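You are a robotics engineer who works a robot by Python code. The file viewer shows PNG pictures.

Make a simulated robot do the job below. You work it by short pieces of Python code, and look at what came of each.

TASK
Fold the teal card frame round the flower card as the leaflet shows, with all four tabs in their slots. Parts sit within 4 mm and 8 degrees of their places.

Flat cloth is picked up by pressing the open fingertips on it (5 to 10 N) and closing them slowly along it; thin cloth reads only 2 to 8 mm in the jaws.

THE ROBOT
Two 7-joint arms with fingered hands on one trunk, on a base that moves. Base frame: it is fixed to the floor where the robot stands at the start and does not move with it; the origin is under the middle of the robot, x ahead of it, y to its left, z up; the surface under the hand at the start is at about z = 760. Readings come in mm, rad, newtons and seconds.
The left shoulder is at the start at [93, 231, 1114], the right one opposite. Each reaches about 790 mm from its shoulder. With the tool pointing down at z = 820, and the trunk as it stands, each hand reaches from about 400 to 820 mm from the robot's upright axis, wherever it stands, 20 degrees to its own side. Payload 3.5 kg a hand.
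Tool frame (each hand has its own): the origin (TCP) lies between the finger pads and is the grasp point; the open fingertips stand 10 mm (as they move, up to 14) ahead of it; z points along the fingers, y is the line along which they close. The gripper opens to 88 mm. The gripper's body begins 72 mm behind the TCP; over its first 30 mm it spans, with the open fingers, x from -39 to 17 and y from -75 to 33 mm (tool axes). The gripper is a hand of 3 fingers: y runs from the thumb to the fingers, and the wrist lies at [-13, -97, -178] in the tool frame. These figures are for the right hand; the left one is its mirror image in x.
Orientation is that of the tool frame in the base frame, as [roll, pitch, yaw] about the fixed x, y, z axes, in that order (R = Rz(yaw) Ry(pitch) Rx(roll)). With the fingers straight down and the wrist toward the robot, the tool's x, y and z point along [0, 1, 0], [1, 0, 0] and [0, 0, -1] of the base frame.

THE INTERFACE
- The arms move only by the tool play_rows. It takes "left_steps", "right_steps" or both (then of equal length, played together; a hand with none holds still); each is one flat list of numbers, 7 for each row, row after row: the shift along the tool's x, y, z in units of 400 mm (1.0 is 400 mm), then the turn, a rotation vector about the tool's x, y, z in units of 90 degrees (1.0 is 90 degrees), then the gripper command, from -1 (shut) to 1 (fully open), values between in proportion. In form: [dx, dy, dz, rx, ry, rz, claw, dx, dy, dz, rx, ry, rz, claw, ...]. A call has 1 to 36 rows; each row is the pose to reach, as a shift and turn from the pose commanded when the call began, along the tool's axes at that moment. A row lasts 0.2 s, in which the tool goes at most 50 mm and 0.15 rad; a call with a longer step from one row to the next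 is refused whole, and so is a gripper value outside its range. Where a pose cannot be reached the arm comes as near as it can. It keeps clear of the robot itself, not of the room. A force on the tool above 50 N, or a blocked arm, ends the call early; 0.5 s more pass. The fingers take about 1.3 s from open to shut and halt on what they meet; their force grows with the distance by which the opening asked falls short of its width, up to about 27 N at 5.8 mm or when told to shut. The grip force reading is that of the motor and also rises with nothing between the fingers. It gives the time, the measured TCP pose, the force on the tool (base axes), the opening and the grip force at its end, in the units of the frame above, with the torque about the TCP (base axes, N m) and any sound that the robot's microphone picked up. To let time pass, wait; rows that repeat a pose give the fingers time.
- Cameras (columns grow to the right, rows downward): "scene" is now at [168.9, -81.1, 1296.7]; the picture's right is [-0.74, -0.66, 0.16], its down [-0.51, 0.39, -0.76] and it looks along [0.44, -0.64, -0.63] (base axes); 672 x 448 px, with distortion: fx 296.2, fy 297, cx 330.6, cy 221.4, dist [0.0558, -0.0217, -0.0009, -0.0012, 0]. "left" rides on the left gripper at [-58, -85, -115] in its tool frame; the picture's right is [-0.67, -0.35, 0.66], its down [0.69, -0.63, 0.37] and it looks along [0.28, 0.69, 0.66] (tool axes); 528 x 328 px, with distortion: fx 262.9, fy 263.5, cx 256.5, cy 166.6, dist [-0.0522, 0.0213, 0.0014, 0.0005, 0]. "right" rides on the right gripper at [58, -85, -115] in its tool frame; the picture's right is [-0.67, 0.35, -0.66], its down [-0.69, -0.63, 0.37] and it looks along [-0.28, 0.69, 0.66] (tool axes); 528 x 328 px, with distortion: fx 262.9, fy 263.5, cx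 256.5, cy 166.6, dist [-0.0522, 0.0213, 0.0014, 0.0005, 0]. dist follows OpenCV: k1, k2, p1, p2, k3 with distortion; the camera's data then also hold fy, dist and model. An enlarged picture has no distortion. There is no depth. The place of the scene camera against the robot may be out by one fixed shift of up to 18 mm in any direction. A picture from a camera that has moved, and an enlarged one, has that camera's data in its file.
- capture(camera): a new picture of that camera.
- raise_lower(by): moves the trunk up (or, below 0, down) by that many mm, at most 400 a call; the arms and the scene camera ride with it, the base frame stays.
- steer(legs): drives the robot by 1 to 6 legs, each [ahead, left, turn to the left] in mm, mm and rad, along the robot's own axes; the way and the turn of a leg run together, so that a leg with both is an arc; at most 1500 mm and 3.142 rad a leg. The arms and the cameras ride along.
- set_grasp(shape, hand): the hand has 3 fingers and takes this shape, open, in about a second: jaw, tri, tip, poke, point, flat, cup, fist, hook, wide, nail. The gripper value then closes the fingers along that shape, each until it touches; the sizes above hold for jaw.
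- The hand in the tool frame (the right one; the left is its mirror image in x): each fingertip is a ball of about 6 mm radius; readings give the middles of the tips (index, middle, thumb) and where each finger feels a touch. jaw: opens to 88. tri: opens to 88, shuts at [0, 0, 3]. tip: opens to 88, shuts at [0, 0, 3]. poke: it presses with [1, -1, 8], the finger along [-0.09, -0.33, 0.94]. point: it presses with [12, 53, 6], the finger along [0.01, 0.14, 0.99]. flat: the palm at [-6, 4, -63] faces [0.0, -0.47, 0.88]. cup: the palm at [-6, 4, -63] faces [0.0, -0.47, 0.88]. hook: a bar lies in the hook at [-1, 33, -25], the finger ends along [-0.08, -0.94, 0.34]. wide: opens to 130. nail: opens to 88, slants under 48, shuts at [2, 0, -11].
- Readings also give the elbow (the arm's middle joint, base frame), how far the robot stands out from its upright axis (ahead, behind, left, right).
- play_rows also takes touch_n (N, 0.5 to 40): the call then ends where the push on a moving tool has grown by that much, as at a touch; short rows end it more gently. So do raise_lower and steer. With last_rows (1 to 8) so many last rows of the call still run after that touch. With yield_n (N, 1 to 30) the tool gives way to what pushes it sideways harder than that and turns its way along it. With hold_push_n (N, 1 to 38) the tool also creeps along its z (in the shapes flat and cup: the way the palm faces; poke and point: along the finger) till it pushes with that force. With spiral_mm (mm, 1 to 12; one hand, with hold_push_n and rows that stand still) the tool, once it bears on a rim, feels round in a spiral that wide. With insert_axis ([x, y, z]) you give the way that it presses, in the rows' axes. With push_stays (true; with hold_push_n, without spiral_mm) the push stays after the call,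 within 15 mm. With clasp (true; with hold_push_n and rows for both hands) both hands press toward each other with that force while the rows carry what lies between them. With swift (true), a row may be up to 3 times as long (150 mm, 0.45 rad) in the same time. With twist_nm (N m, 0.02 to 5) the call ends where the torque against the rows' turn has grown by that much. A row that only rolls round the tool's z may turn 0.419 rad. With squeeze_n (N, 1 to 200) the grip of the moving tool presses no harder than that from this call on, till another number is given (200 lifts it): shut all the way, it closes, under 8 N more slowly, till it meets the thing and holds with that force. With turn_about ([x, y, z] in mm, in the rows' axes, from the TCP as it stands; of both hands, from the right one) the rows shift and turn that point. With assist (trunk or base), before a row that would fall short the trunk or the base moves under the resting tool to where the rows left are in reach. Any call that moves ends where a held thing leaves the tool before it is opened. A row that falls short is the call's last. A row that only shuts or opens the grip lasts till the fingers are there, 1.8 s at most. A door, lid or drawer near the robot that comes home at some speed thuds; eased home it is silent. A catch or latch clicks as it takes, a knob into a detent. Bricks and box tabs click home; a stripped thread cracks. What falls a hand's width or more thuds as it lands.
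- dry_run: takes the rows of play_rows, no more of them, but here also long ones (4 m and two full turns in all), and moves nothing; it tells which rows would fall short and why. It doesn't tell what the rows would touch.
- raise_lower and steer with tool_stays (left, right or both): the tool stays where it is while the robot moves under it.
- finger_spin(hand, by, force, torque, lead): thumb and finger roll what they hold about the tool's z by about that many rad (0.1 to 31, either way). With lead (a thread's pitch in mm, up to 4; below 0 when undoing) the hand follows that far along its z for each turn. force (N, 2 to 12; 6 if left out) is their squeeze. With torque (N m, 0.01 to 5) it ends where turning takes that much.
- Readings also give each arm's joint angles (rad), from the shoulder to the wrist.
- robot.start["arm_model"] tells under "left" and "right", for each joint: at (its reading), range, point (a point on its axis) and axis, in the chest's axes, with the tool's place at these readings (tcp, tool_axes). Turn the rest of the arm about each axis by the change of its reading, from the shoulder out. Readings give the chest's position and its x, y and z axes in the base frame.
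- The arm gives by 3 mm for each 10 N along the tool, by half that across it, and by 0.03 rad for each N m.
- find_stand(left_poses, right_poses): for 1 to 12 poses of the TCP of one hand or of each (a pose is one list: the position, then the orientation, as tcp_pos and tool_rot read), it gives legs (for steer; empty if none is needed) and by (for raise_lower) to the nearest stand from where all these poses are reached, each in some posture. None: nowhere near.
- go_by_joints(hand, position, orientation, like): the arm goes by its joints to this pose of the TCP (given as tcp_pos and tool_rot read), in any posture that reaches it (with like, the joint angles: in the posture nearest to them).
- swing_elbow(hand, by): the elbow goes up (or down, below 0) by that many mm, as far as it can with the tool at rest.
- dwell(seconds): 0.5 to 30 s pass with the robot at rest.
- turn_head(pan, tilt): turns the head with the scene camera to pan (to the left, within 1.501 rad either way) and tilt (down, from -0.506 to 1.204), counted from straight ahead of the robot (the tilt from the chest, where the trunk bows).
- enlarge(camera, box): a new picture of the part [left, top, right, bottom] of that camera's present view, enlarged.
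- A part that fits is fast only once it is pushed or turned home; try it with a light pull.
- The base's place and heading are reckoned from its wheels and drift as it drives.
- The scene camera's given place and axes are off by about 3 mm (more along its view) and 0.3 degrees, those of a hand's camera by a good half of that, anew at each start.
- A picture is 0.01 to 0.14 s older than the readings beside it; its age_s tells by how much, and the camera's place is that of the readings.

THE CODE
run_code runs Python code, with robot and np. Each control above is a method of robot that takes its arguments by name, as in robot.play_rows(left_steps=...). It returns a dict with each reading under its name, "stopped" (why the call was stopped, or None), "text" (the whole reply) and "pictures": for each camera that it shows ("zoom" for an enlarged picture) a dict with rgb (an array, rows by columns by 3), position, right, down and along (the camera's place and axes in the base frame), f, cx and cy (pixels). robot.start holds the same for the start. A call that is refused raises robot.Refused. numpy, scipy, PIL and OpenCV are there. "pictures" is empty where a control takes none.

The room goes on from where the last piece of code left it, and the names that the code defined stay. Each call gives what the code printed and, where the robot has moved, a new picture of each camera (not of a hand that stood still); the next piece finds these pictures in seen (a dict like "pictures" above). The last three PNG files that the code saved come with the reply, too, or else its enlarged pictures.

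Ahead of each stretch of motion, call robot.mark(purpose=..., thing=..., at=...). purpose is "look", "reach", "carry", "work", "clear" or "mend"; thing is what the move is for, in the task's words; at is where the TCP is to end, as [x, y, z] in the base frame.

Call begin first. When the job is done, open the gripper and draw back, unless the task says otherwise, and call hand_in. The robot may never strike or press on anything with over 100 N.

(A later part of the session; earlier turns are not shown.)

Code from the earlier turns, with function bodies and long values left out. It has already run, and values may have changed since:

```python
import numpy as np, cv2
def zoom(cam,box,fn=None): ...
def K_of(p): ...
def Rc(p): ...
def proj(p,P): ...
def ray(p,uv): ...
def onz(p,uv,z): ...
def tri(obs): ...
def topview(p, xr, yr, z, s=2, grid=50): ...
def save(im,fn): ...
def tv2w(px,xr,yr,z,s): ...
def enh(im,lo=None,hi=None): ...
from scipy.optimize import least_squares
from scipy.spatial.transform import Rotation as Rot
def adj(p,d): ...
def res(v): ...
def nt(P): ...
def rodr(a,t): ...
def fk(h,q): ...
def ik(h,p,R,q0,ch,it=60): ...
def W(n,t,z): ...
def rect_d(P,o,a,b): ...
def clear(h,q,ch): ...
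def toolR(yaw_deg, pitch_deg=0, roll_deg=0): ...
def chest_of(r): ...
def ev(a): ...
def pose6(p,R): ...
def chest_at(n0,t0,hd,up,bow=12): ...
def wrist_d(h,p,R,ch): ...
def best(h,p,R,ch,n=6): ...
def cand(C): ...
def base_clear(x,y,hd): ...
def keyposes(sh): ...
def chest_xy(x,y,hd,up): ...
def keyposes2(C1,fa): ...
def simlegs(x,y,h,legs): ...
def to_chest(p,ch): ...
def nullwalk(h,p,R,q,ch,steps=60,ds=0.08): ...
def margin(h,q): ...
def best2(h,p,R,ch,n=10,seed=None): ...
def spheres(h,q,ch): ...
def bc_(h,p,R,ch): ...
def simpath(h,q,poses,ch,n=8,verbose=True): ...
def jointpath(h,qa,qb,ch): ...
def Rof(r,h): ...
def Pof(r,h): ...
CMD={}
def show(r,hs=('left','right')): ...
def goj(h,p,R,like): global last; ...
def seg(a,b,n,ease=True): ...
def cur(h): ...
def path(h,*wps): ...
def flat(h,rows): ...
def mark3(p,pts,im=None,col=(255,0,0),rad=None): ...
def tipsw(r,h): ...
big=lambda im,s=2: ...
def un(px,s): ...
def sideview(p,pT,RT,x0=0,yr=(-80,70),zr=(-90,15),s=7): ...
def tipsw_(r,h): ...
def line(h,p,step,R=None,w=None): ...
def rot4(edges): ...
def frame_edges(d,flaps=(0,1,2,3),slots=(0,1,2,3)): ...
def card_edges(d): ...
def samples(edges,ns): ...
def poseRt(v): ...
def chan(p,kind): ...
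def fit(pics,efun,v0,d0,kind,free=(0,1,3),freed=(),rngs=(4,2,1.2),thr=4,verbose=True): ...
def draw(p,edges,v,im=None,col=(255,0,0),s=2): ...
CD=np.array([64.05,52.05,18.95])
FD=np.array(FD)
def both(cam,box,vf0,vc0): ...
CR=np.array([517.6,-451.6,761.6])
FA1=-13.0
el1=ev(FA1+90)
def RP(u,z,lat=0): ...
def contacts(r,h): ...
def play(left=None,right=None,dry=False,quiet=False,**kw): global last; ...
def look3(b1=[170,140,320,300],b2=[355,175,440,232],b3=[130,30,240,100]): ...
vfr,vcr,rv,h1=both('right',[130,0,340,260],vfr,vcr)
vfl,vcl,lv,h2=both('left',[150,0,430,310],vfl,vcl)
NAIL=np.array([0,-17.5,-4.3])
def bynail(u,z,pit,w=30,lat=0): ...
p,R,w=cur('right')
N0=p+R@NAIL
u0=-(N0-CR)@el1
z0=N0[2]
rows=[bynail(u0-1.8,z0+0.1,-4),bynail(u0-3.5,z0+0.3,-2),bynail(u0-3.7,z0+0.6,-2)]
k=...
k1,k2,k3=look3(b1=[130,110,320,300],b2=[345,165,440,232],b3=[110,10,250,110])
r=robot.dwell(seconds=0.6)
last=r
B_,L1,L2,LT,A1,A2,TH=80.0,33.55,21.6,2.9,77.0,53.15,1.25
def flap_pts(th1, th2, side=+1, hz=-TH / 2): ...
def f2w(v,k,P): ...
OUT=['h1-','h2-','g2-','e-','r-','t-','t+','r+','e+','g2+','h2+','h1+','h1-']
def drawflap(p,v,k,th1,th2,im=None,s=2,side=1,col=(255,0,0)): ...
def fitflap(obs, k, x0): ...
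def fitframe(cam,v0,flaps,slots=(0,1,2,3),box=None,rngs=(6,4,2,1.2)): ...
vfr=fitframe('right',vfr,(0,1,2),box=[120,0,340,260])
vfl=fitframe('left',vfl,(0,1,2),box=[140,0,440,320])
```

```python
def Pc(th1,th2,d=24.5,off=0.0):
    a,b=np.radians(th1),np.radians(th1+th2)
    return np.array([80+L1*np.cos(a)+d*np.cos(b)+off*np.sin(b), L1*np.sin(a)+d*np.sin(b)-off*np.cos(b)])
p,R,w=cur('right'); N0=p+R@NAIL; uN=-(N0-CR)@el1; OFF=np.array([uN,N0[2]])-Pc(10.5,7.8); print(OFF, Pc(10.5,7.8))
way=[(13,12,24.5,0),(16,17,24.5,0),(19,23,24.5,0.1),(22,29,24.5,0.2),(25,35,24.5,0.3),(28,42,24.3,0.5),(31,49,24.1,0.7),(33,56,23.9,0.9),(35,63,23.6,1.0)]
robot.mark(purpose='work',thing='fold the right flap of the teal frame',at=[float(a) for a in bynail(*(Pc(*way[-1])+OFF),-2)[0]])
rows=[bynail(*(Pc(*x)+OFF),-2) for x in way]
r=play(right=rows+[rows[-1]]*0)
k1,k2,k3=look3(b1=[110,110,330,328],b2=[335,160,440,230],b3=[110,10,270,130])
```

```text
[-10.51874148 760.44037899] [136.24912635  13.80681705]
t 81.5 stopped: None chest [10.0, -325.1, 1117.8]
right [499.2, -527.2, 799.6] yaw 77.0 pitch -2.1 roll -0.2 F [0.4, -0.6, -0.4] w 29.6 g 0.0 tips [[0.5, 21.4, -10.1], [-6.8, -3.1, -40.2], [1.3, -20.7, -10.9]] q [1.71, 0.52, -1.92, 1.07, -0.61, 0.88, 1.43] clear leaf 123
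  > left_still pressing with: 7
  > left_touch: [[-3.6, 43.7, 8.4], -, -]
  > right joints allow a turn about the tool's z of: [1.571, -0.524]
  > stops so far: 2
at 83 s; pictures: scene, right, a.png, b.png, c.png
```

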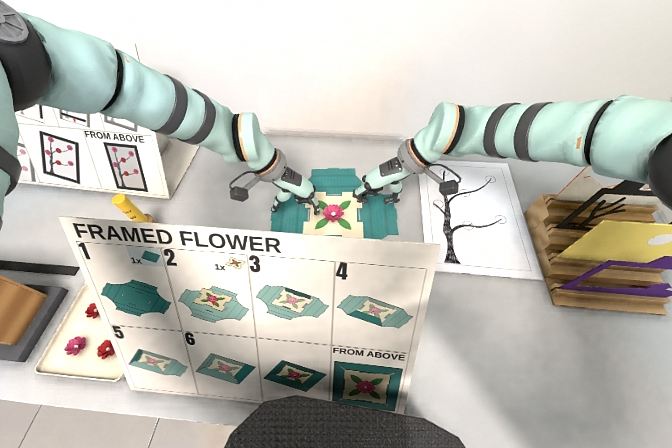

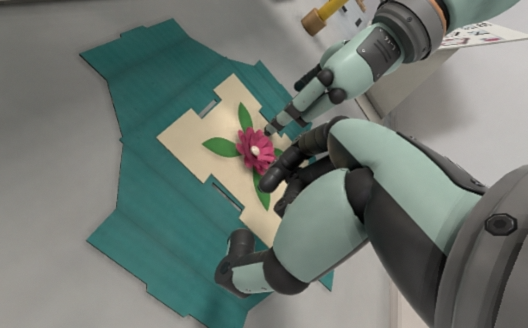

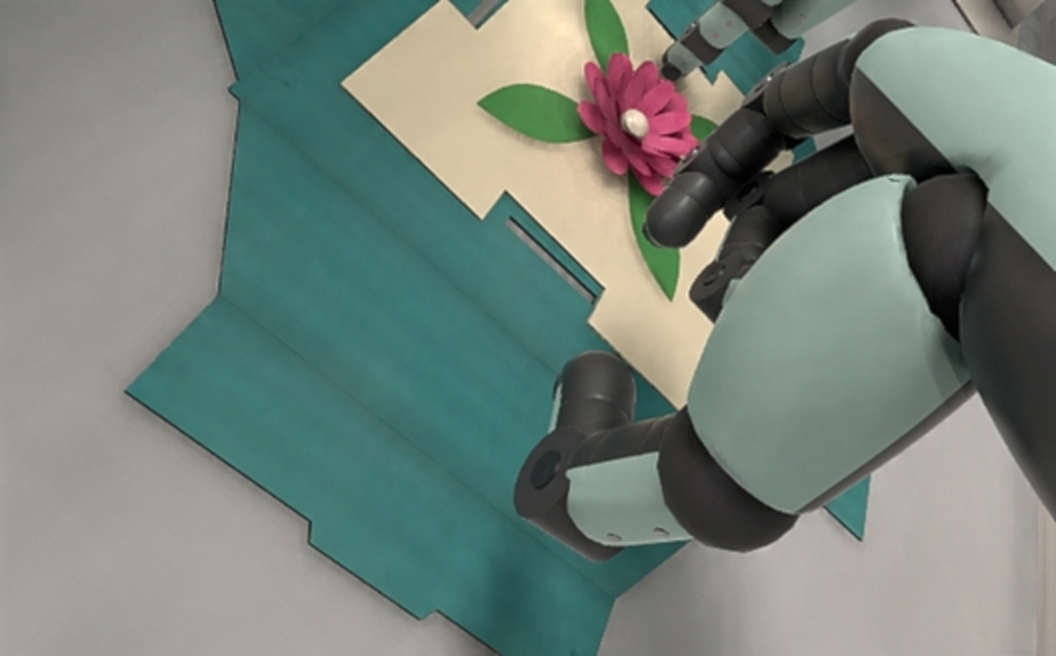

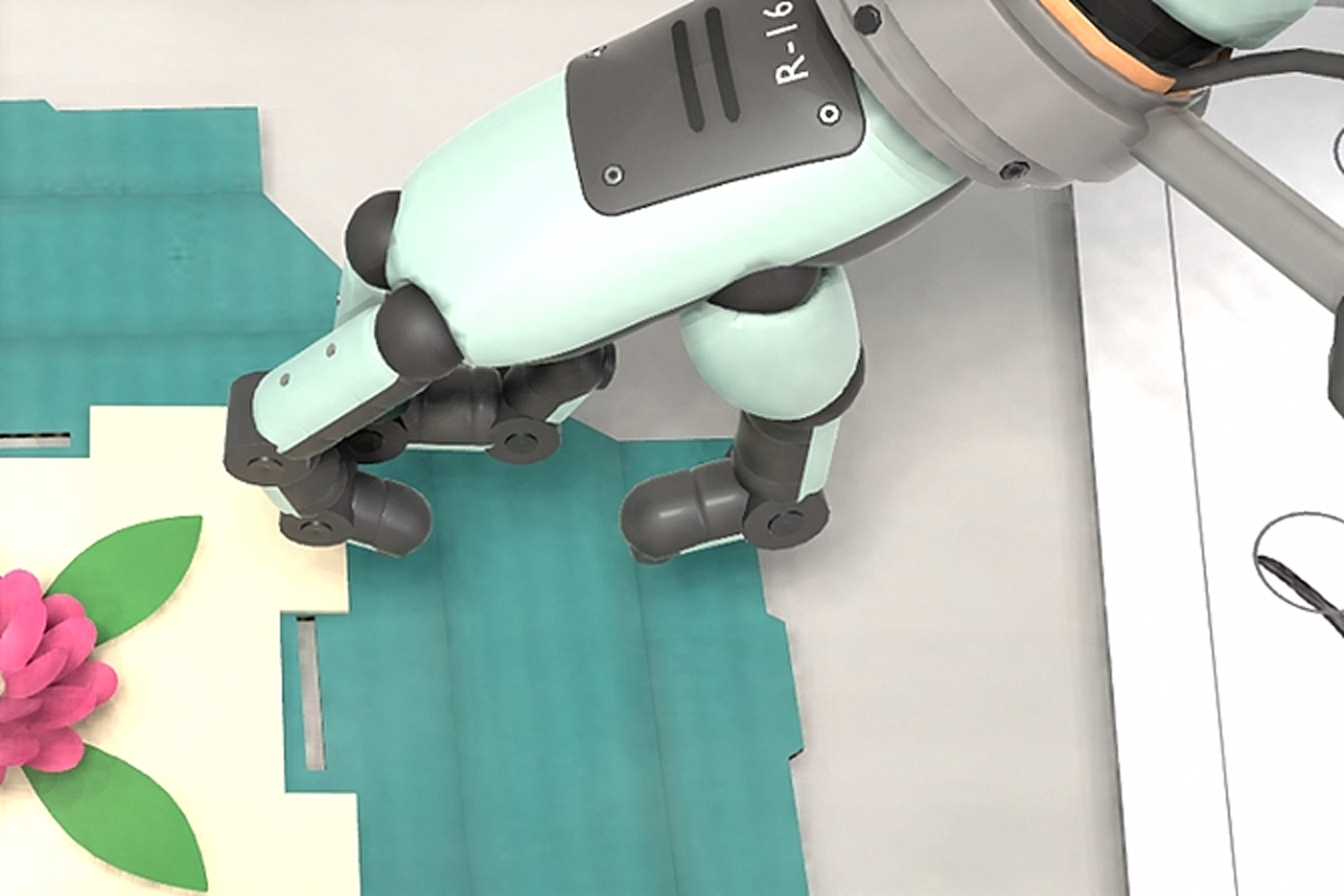

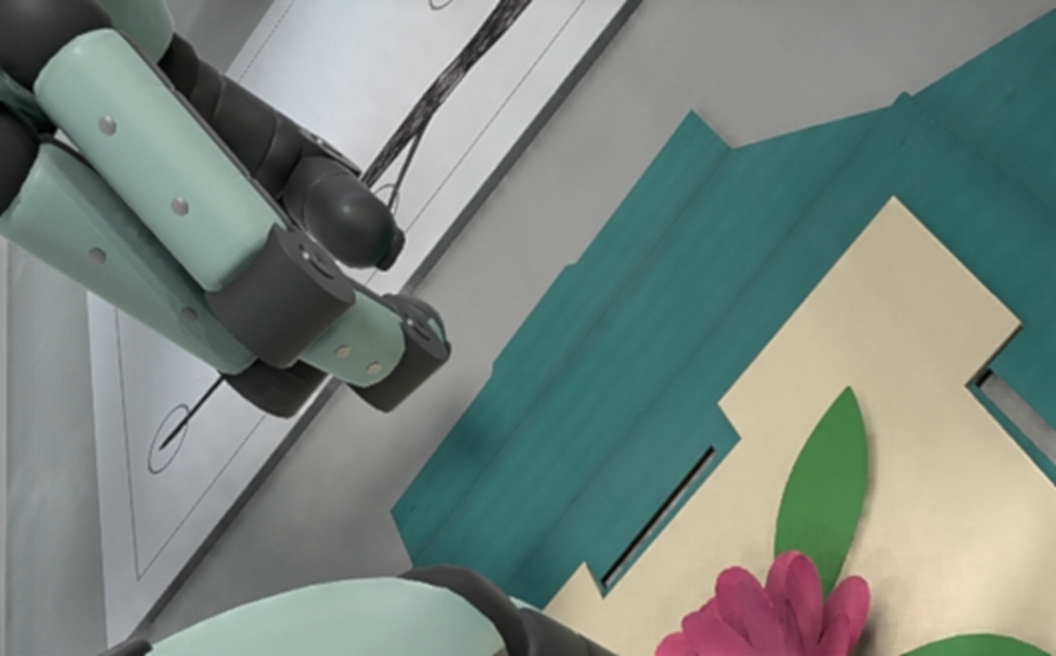

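```python
vfr=fitframe('right',vfr,(0,1,2),box=[60,0,340,328]); vfl=fitframe('left',vfl,(0,1,2),box=[140,0,440,320])
x=fitflap([(k1,vfr,'e-',1,un((125,392),2)),(k1,vfr,'h2-',1,un((219,293),2)),(k1,vfr,'t-',1,un((309,543),2)),(k1,vfr,'t+',1,un((422,619),2)),(k1,vfr,'h2+',1,un((614,598),2)),(k3,vfl,'e-',1,un((692,110),2)),(k3,vfl,'h2-',1,un((732,149),2)),(k3,vfl,'e+',1,un((391,512),2))],3,[1,1])
h1=zoom('right',[140,70,340,260])
vcr,_=fit([h1],card_edges,[*vfr[:2],vfr[2]+1,vfr[3]-1.5,0,0],CD,'card',free=(0,1,2,3),rngs=(4,2,1.2))
e1=zoom('right',[75,205,163,260]); e2=zoom('right',[125,270,213,325])
save(big(np.vstack([e1['rgb'],e2['rgb']]),1.7),'a.png')
```

```text
pose [ 518.27 -441.09  760.67  -12.96    0.      0.  ] dims [] n 390 mad 0.13
pose [ 517.94 -445.68  762.64  -13.14    0.      0.  ] dims [] n 416 mad 0.11
angles [-0.1  0.3] res mm [-0.4 -1.6 -0.2 -0.8 -0.5 -1.2 -1.  -0.8 -0.6 -0.4 -0.1 -0.4 -0.2 -0.3 -0.1 -0.5]
pose [ 518.22 -441.33  761.57  -14.61    0.      0.  ] dims [] n 163 mad 0.05
at 87 s; pictures: a.png
```

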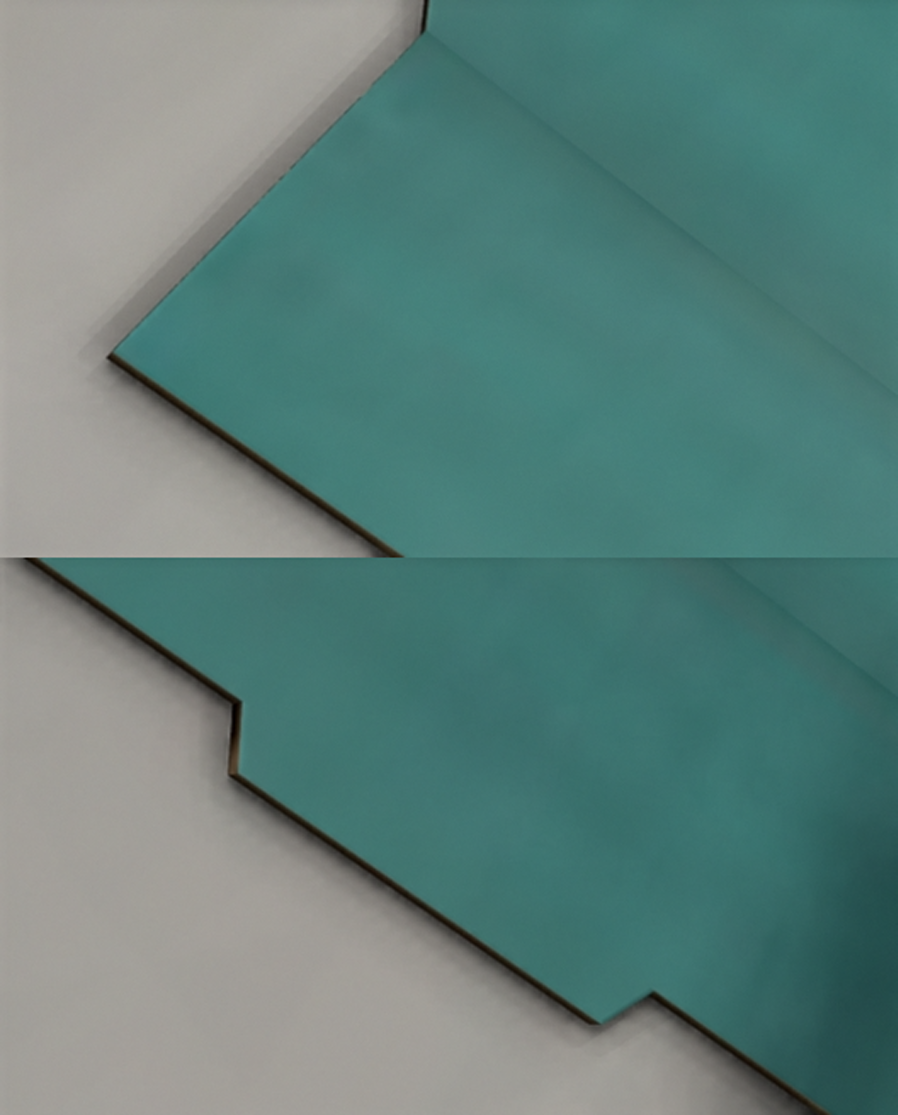

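```python
robot.mark(purpose='mend',thing='right flap of the teal frame',at=[float(a) for a in bynail(128,759.3,-2.5)[0]])
pl,Rl=Pof(last,'left'),Rof(last,'left'); CMD['left']=(pl,Rl)
piv=pl+Rl@np.array([-3.3,43.5,8.7]); Rn=Rl@Rot.from_rotvec([np.radians(-9.8),0,0]).as_matrix(); pn=piv+Rn@Rl.T@(pl-piv)
r=play(left=path('left',(pn,Rn,88,4),(pn,Rn,88,3)),hold_push_n=12,push_stays=True)
a=bynail(128,778,-2.5); b=bynail(134,764,-2.5)
r=play(right=path('right',(*a,4),(*b,3)),quiet=True)
r=play(right=line('right',bynail(134,756,-2.5)[0],1.2),touch_n=2)
p,R,w=cur('right'); print('nail cmd',(p+R@NAIL)[2])
```

```text
t 89.6 stopped: None chest [9.3, -325.0, 1117.8]
left [538.8, -364.1, 769.4] yaw -103.1 pitch -2.0 roll 0.3 F [-0.2, 0.1, 10.2] w 74.2 g 0.1 tips [[-0.1, 42.3, 3.0], [7.4, -2.9, -39.5], [-0.7, -51.7, 0.5]] q [1.72, 0.92, -2.16, 1.45, -0.23, 0.54, 1.3] clear leaf 57
  > left_mean force: [-0.43, -1.18, 9.51]
  > left_still pressing with: 12
  > left_touch: [[-3.0, 46.4, 7.5], -, [-0.1, -51.3, 6.6]]
  > right_mean force: [-0.01, 0.28, 0.16]
  > left joints allow a turn about the tool's z of: [4.712, -2.967]
  > stops so far: 2
t 93.5 stopped: stopped in row 6 (right hand): the force on the tool changed by as much as was asked; the commanded pose now lies on the row's line, as far along as the tool got chest [7.9, -326.2, 1117.1]
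right [490.2, -564.6, 756.7] yaw 77.0 pitch -2.6 roll -0.2 F [0.4, -0.3, 2.3] w 29.9 g 0.1 tips [[1.3, 20.3, -10.3], [-6.8, -3.1, -40.2], [1.3, -20.7, -10.9]] q [1.59, 0.53, -1.9, 0.96, -0.62, 0.94, 1.28] clear leaf 134
  > left_still pressing with: 12
  > left_touch: [[-3.0, 45.8, 9.0], -, [-2.9, -53.0, 6.5]]
  > right_touch: [[4.1, 18.2, -4.0], -, -]
  > right joints allow a turn about the tool's z of: [3.316, -0.349]
  > stops so far: 2
  > stopped in row 6 (right hand): the force on the tool changed by as much as was asked; the commanded pose now lies on the row's line, as far along as the tool got
nail cmd 760.2325680739087
at 94 s; pictures: scene, right, left
```

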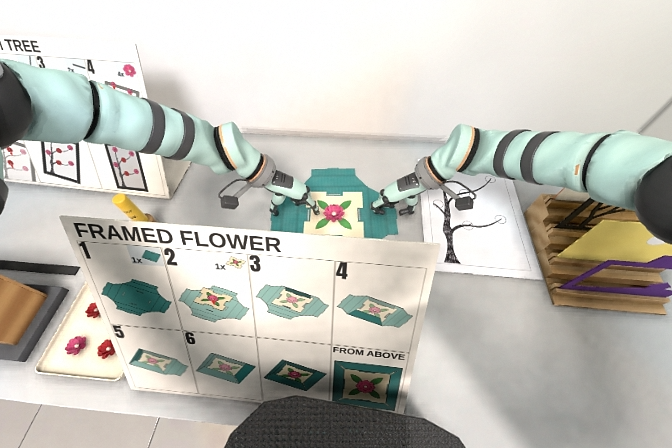

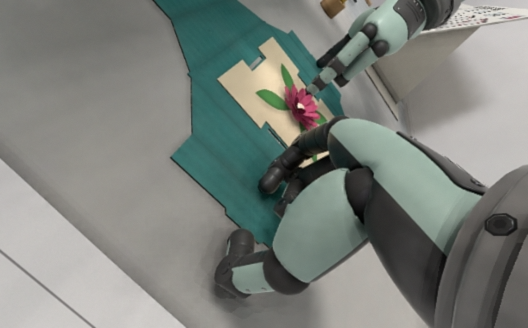

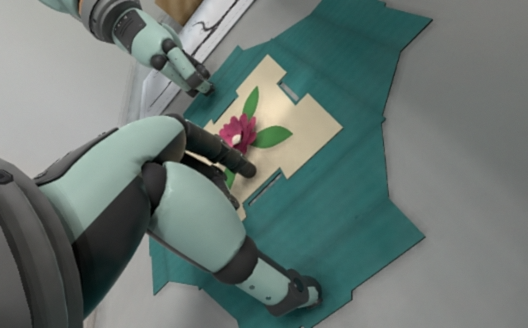

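```python
p,R,w=cur('right'); uT=-(p-CR)@el1; print(uT)
Rp=toolR(FA1+90,-4.5)
rows=[(RP(uT-2,756.3),Rp,30)]; rows+=seg(rows[-1],(RP(uT-11,756.3),Rp,30),9,ease=False)
r=play(right=rows,touch_n=5)
p,R,w=cur('right'); N0=p+R@NAIL; print('nail cmd',-(N0-CR)@el1,N0[2])
k1=zoom('right',[170,140,320,300],'a.png'); k2=zoom('scene',[365,185,425,225],'b.png'); k3=zoom('left',[150,50,238,105],'c.png')
```

```text
116.32909275664665
t 98.3 stopped: stopped in row 10 (right hand): the force on the tool changed by as much as was asked; the commanded pose now lies on the row's line, as far along as the tool got chest [7.0, -326.0, 1117.0]
right [492.9, -558.0, 757.6] yaw 77.0 pitch -4.2 roll -0.2 F [-0.8, -2.5, 0.5] w 30.0 g 0.1 tips [[0.8, 20.6, -9.8], [-6.8, -3.1, -40.2], [1.5, -22.5, -11.8]] q [1.58, 0.52, -1.88, 0.95, -0.61, 0.95, 1.26] clear leaf 131
  > left_still pressing with: 12
  > left_touch: [[-2.5, 44.5, 8.6], -, [0.9, -50.1, 6.9]]
  > right_touch: [-, -, [-2.6, -18.0, -4.9]]
  > right joints allow a turn about the tool's z of: [3.316, -0.349]
  > stops so far: 2
  > stopped in row 10 (right hand): the force on the tool changed by as much as was asked; the commanded pose now lies on the row's line, as far along as the tool got
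nail cmd 127.01269338740197 759.2137103598151
at 100 s; pictures: scene, right, a.png, b.png, c.png
```

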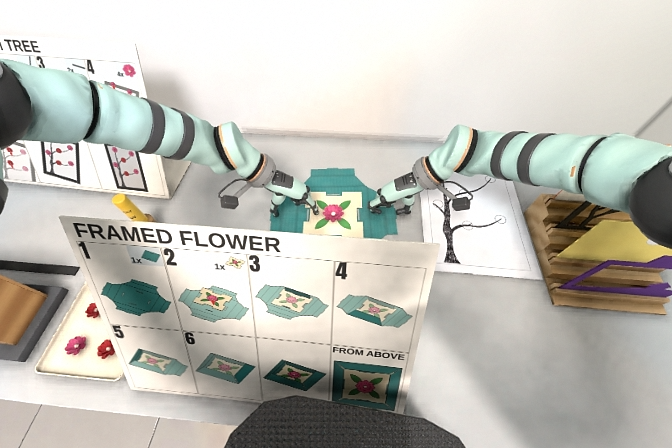

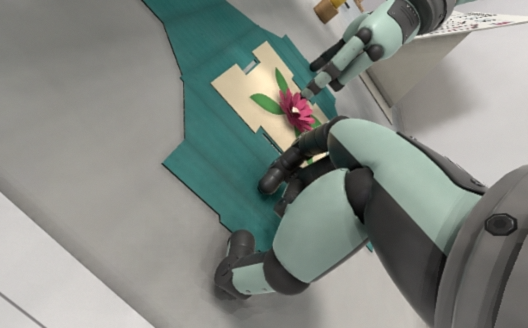

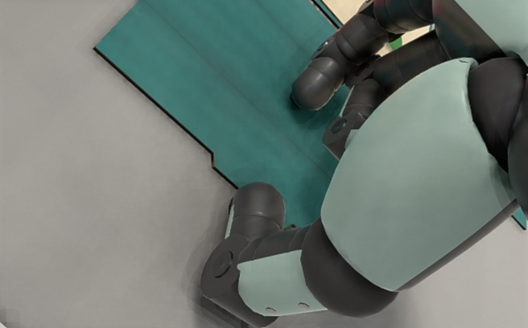

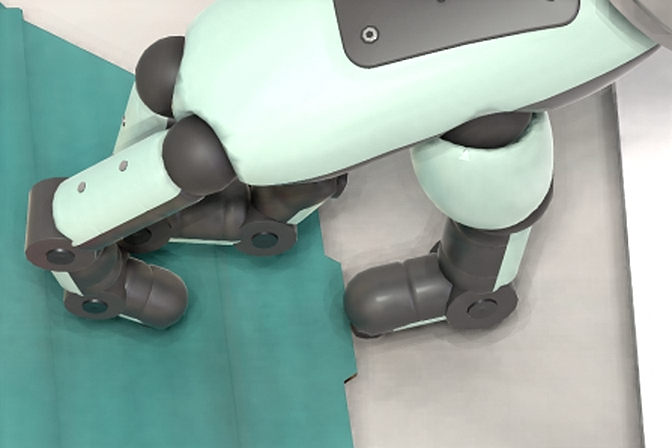

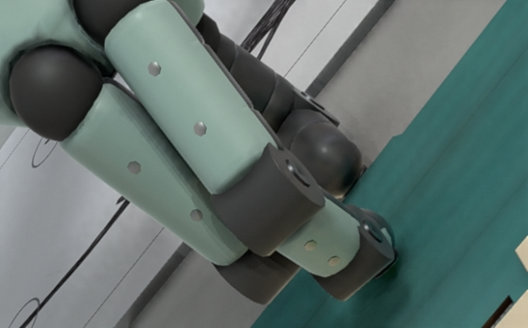

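```python
OFF=np.array([127.8-138.05,759.0])
def tiprow(th1,th2,dl=2.2,pit=-4.5,w=30):
    a=np.radians(max(0,th1+th2-15)); P=Pc(th1,th2)+OFF-dl*np.array([np.cos(a),np.sin(a)]); return bynail(P[0],P[1],pit,w)
robot.mark(purpose='work',thing='fold the right flap of the teal frame',at=[float(a) for a in tiprow(0,62)[0]])
stages=[[bynail(128.3,758.2,-4.5),bynail(127,757.7,-4.5),bynail(125.6,757.7,-4.5),tiprow(0,0),tiprow(1,4),tiprow(2,9),tiprow(3,15)],
        [tiprow(3,22),tiprow(3,30),tiprow(2,38)],[tiprow(1,46),tiprow(0,54),tiprow(0,62)]]
ST=[]
for s in stages:
    r=play(right=s,quiet=True); print(r['clock'],r['right_tcp_pos'],CMD['right'][0].round(1),r['right_contact_force'],r.get('right_touch'),r['left_contact_force'],r['left_touch'],list(r['pictures']))
    ST.append((r,zoom('right',[110,110,330,328])))
    if not r.get('right_touch') or r['right_touch'][2] is None: break
save(np.vstack([s[1]['rgb'] for s in ST]),'a.png')
k2=zoom('scene',[335,160,440,230],'b.png'); k3=zoom('left',[130,10,290,140],'c.png')
```

```text
102.1 [492.2, -556.6, 764.7] [ 493.6 -555.4  765.3] [-1.0, -4.0, 1.3] [None, None, [-3.3, -17.8, -4.2]] [-0.1, -0.5, 13.9] [[-3.2, 42.9, 8.6], None, [0.1, -50.6, 7.1]] []
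103.7 [493.4, -553.1, 771.9] [ 494.6 -551.2  772.1] [-0.4, -5.4, 1.3] [None, None, [-2.5, -16.9, -4.3]] [0.4, 1.3, 11.9] [[-3.5, 43.0, 9.6], None, [-1.3, -51.4, 6.8]] []
105.3 [494.4, -544.8, 776.9] [ 496.1 -544.7  776.1] [-0.3, -2.7, 4.2] [None, None, [-2.1, -15.3, -6.2]] [0.0, 1.6, 12.0] [[-2.3, 43.1, 9.0], None, [-1.4, -50.8, 6.6]] []
at 107 s; pictures: scene, right, a.png, b.png, c.png
```

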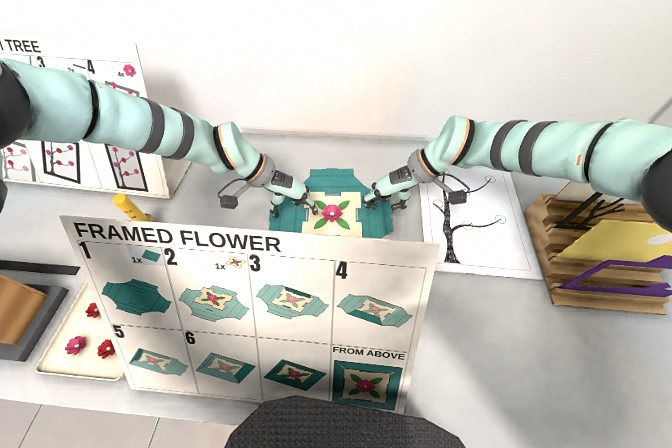

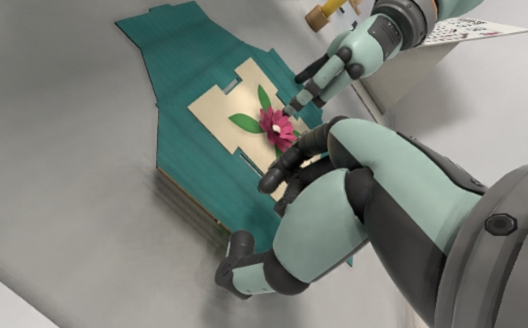

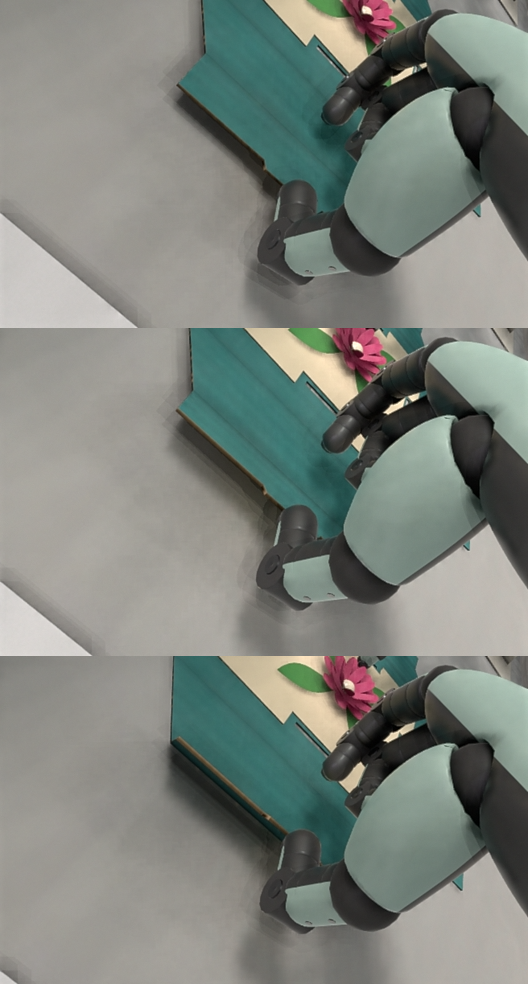

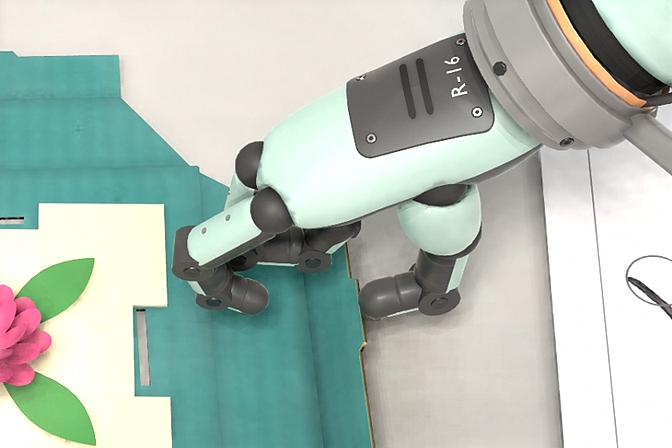

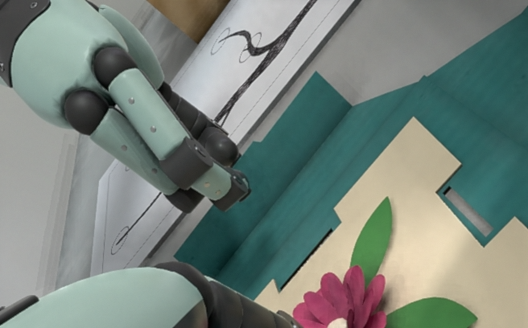

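```python
vfr=fitframe('right',vfr,(0,1,2),box=[100,0,340,260]); vfl=fitframe('left',vfl,(0,1,2),box=[140,0,440,320])
k1=zoom('right',[140,140,260,260]); save(big(k1['rgb']),'a.png')
x=fitflap([(k3,vfl,'e-',1,(317.5,71)),(k3,vfl,'h2-',1,(352,105.5)),(k3,vfl,'e+',1,(175,258)),(ST[-1][1],vfr,'e-',1,(176,738-656))],3,[1,55])
save(drawflap(k1,vfr,3,*x),'a.png'); save(drawflap(k3,vfl,3,*x),'b.png')
p,R=Pof(last,'right'),Rof(last,'right'); Pt=p+R@np.array(last['right_touch'][2]); print('contact RP',-(Pt-CR)@el1,Pt[2],'tip',Pc(*x))
```

```text
pose [ 519.58 -436.81  761.54  -13.15    0.      0.  ] dims [] n 314 mad 0.13
pose [ 518.77 -439.4   762.95  -13.22    0.      0.  ] dims [] n 411 mad 0.24
angles [-5.6 67.5] res mm [-0.8  0.3  0.2  0.9 -1.3  0.6 -0.2  0.1]
contact RP 111.74002767052 781.9959626770506 tip [124.95085369  18.31811312]
at 111 s; pictures: a.png, b.png
```

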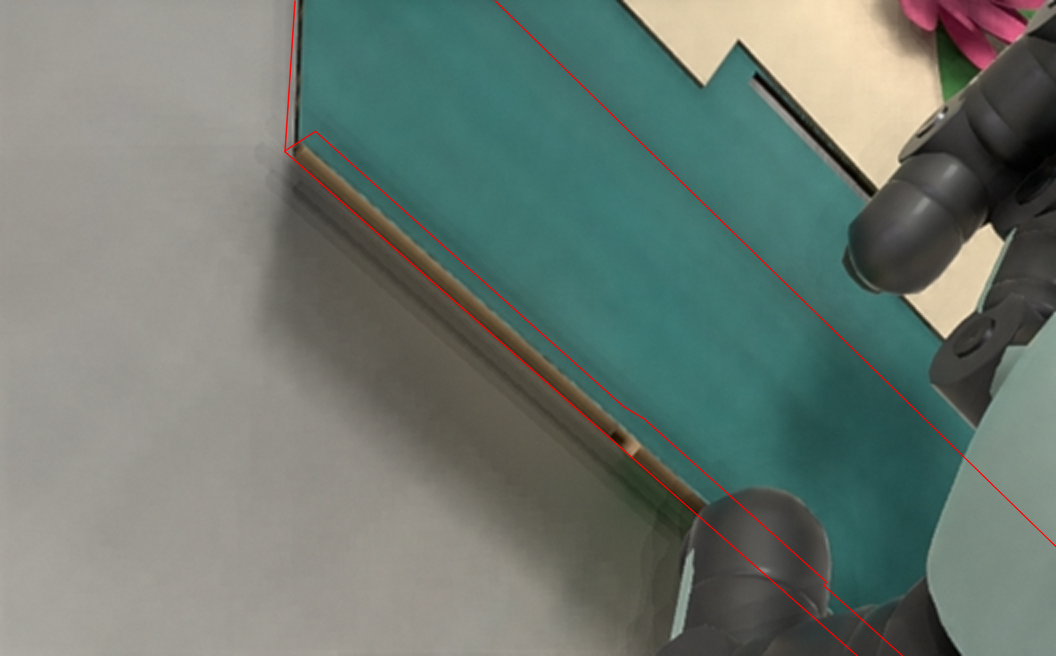

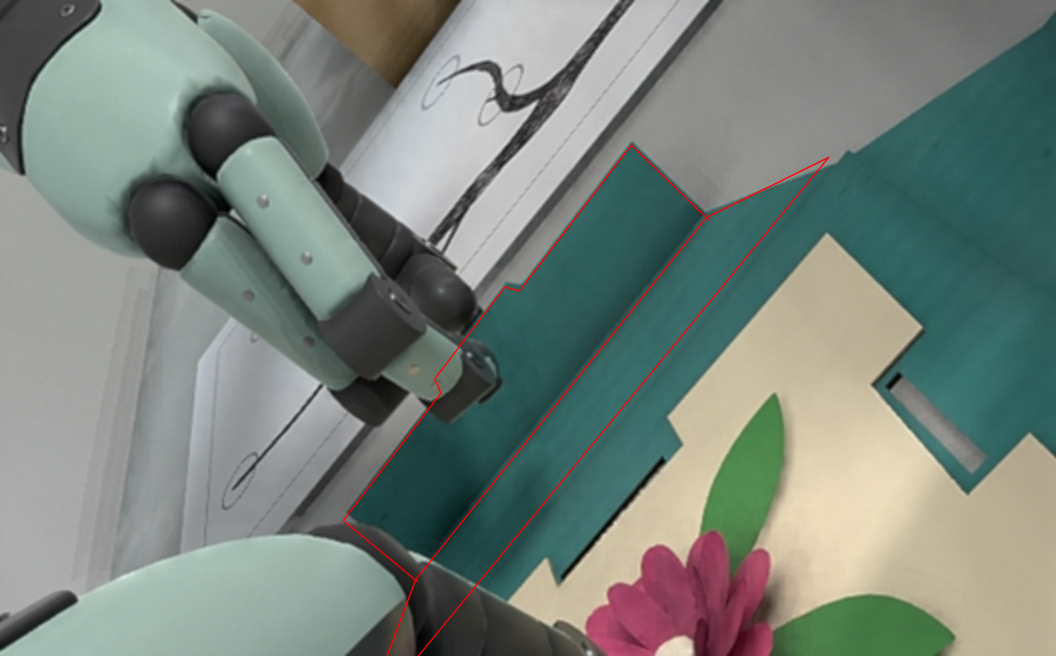

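```python
RB=6.6
def byball(u,z,pit,w=30,lat=0):
    R=toolR(FA1+90,pit); c=np.array([0,-(w/2+5.3),-10.8]); return (RP(u,z,lat)-R@c,R,w)
def ballc(th1,th2,pit=-4.5):
    ph=th1+th2
    if ph<=138: return Pc(th1,th2,24.5,0.6)+RB*np.array([np.cos(np.radians(48)),np.sin(np.radians(48))])
    return Pc(th1,th2,24.5-RB*np.radians(ph-138-(pit+4.5)),RB+0.6)
p,R,w=cur('right'); B0=p+R@np.array([0,-20.3,-10.8]); B0=np.array([-(B0-CR)@el1,B0[2]]); OFFB=B0-ballc(0,60); print('OFFB',OFFB)
A=[(5,63),(11,66),(18,69),(26,71),(34,73),(43,75),(52,77),(60,78)]
r=play(right=[byball(*(ballc(*x)+OFFB),-4.5) for x in A])
k1=zoom('right',[110,110,330,328],'a.png'); k2=zoom('scene',[335,160,440,230],'b.png'); k3=zoom('left',[130,10,290,140],'c.png')
```

```text
OFFB [-14.13286769 759.46113684]
t 115.2 stopped: None chest [7.0, -325.7, 1116.8]
right [506.0, -497.6, 802.2] yaw 77.1 pitch -4.2 roll -0.1 F [0.0, -0.2, 0.5] w 29.3 g 0.0 tips [[0.8, 20.6, -9.8], [-6.8, -3.1, -40.2], [1.5, -20.7, -11.1]] q [1.7, 0.46, -1.89, 1.03, -0.6, 0.87, 1.44] clear leaf 108
  > left_still pressing with: 12
  > left_touch: [[-2.8, 44.2, 8.8], -, [-1.0, -51.3, 6.6]]
  > right joints allow a turn about the tool's z of: [1.396, -0.524]
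  > stops so far: 2
at 117 s; pictures: scene, right, a.png, b.png, c.png
```

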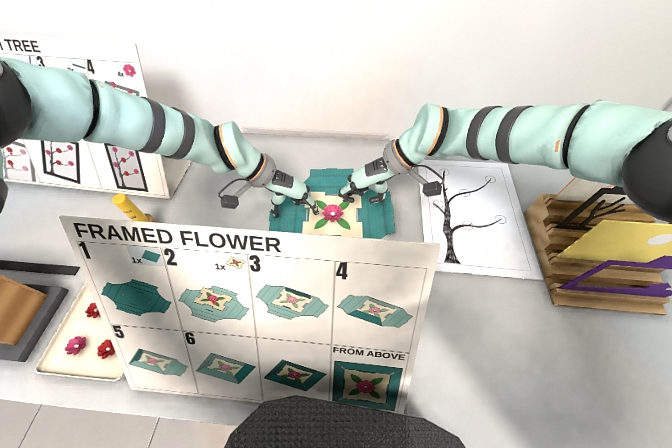

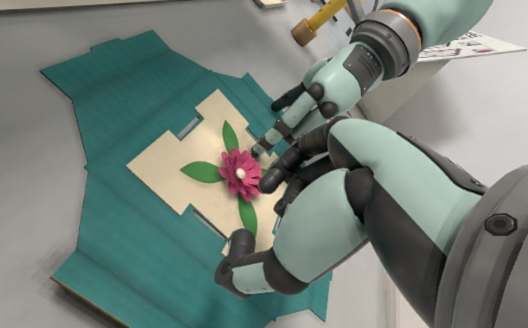

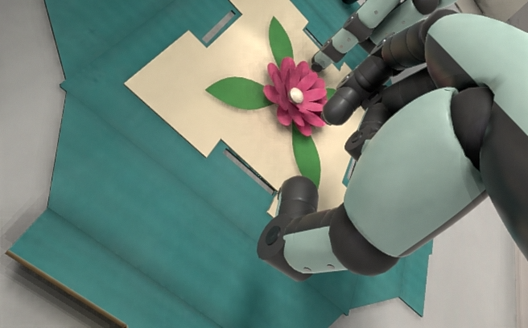

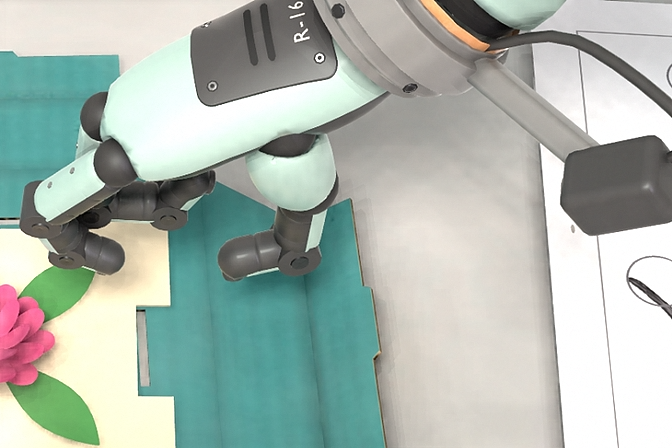

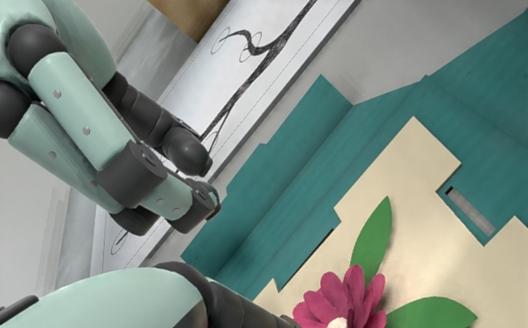

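```python
vfr=fitframe('right',vfr,(0,1,2),box=[30,20,340,328]); vfl=fitframe('left',vfl,(0,1,2),box=[140,0,440,320])
k1=zoom('right',[30,200,230,328]); k3=zoom('left',[150,20,290,140]); k2=zoom('scene',[345,185,415,240])
save(big(k1['rgb']),'a.png'); save(big(k3['rgb']),'b.png'); save(big(k2['rgb']),'c.png')
h1=zoom('right',[110,70,300,260])
vcr,_=fit([h1],card_edges,[*vfr[:2],vfr[2]+1,vfr[3]-1.5,0,0],CD,'card',free=(0,1,2,3),rngs=(4,2,1.2))
```

```text
pose [ 520.05 -436.03  761.04  -13.09    0.      0.  ] dims [] n 429 mad 0.13
pose [ 517.7  -440.87  761.33  -13.24    0.      0.  ] dims [] n 443 mad 0.11
pose [ 520.1  -437.48  761.99  -14.79    0.      0.  ] dims [] n 153 mad 0.06
at 123 s; pictures: a.png, b.png, c.png
```

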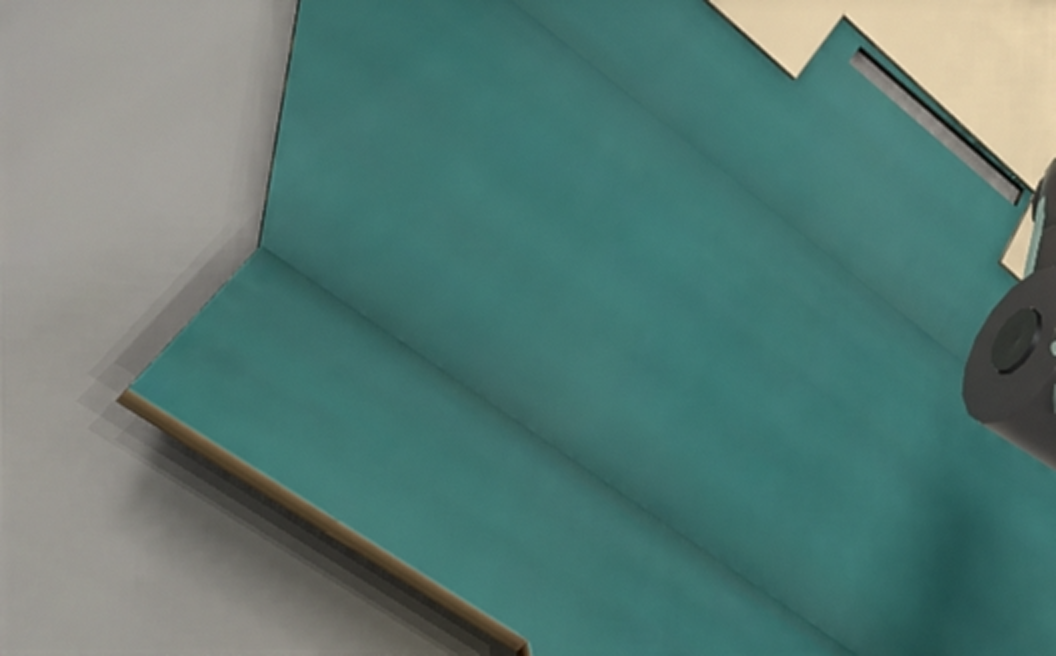

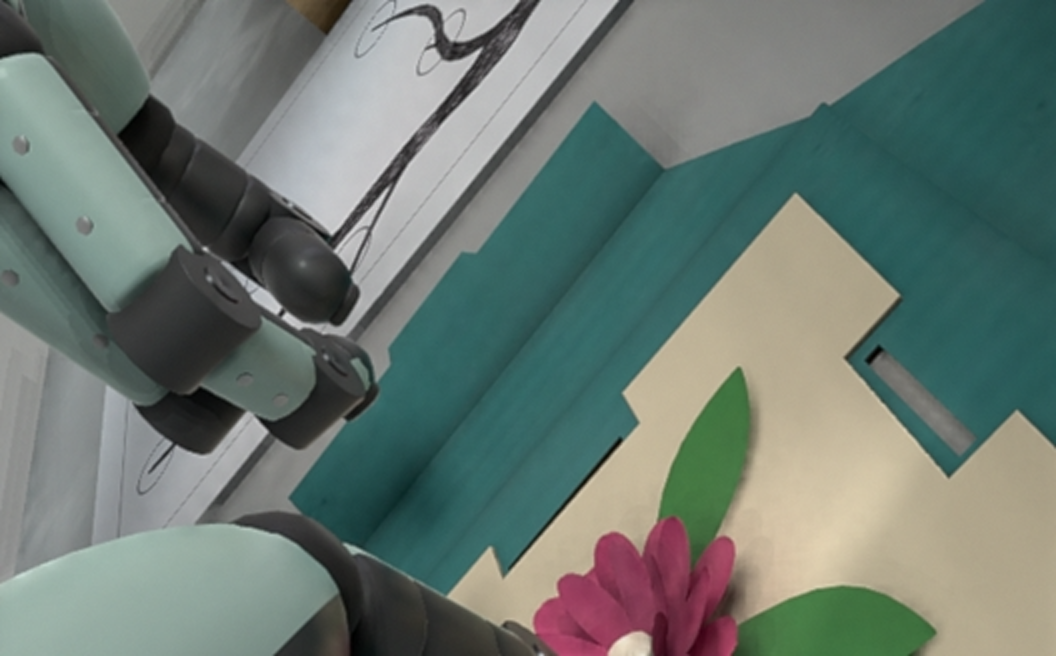

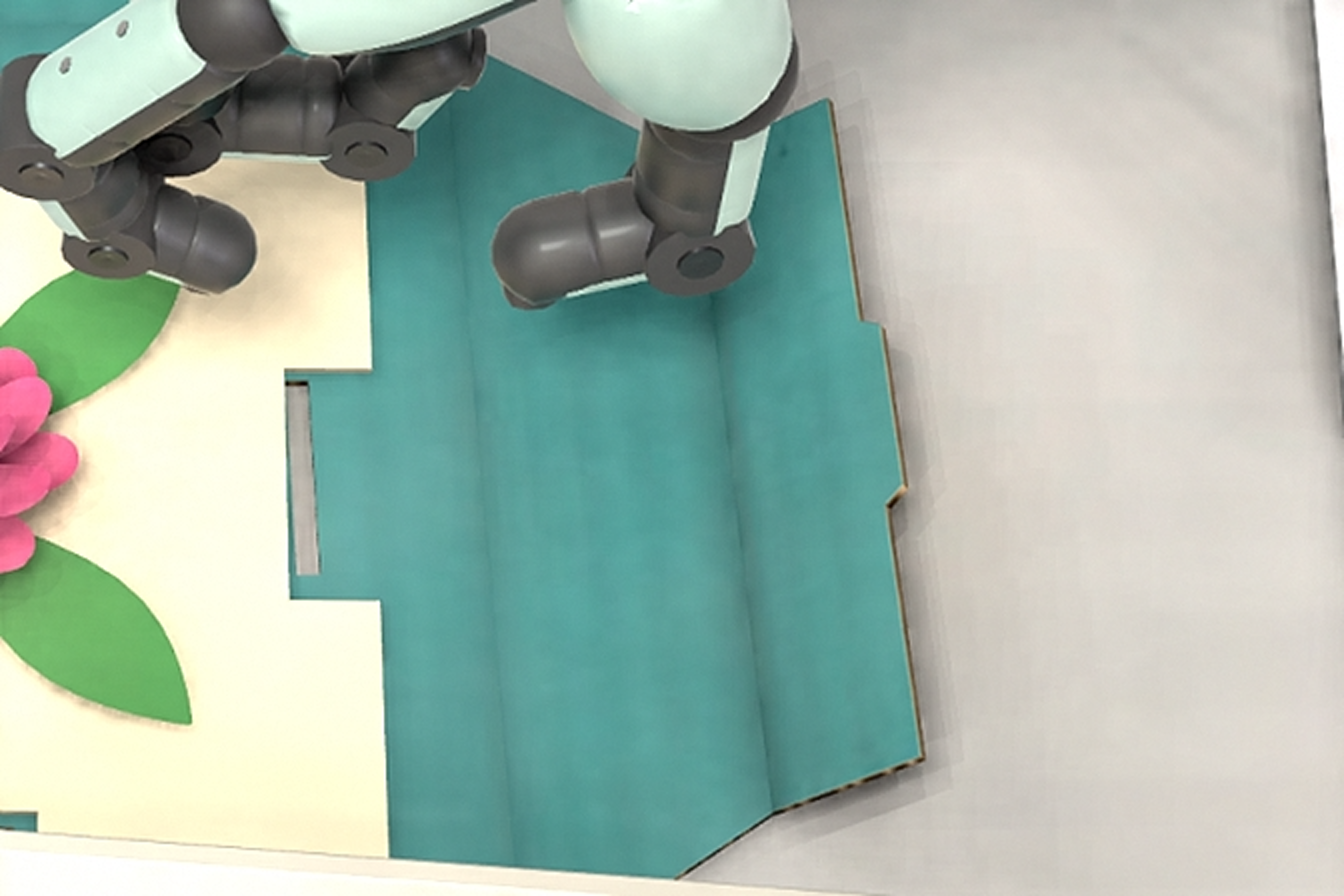

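```python
x=fitflap([(k1,vfr,'e-',1,un((129,387),2)),(k1,vfr,'h2-',1,un((264,246),2)),(k1,vfr,'r-',1,un((527,643),2)),(k1,vfr,'e-',-1,un((116,400),2)),(k3,vfl,'e-',1,un((595,101),2)),(k3,vfl,'h2-',1,un((665,168),2)),(k3,vfl,'e+',1,un((290,497),2))],3,[1,40])
for i,(r_,z_) in enumerate(ST): print(r_['right_contact_force'])
save(np.vstack([drawflap(k1,vfr,3,*x),drawflap(k3,vfl,3,*x)]),'a.png')
```

```text
angles [-0.3 37.7] res mm [-0.9 -0.3 -1.1 -0.6 -0.3 -0.7 -0.6 -0.7 -0.2 -0.3 -0.2 -0.1 -0.4 -0.2]
[-1.0, -4.0, 1.3]
[-0.4, -5.4, 1.3]
[-0.3, -2.7, 4.2]
at 123 s; pictures: a.png
```

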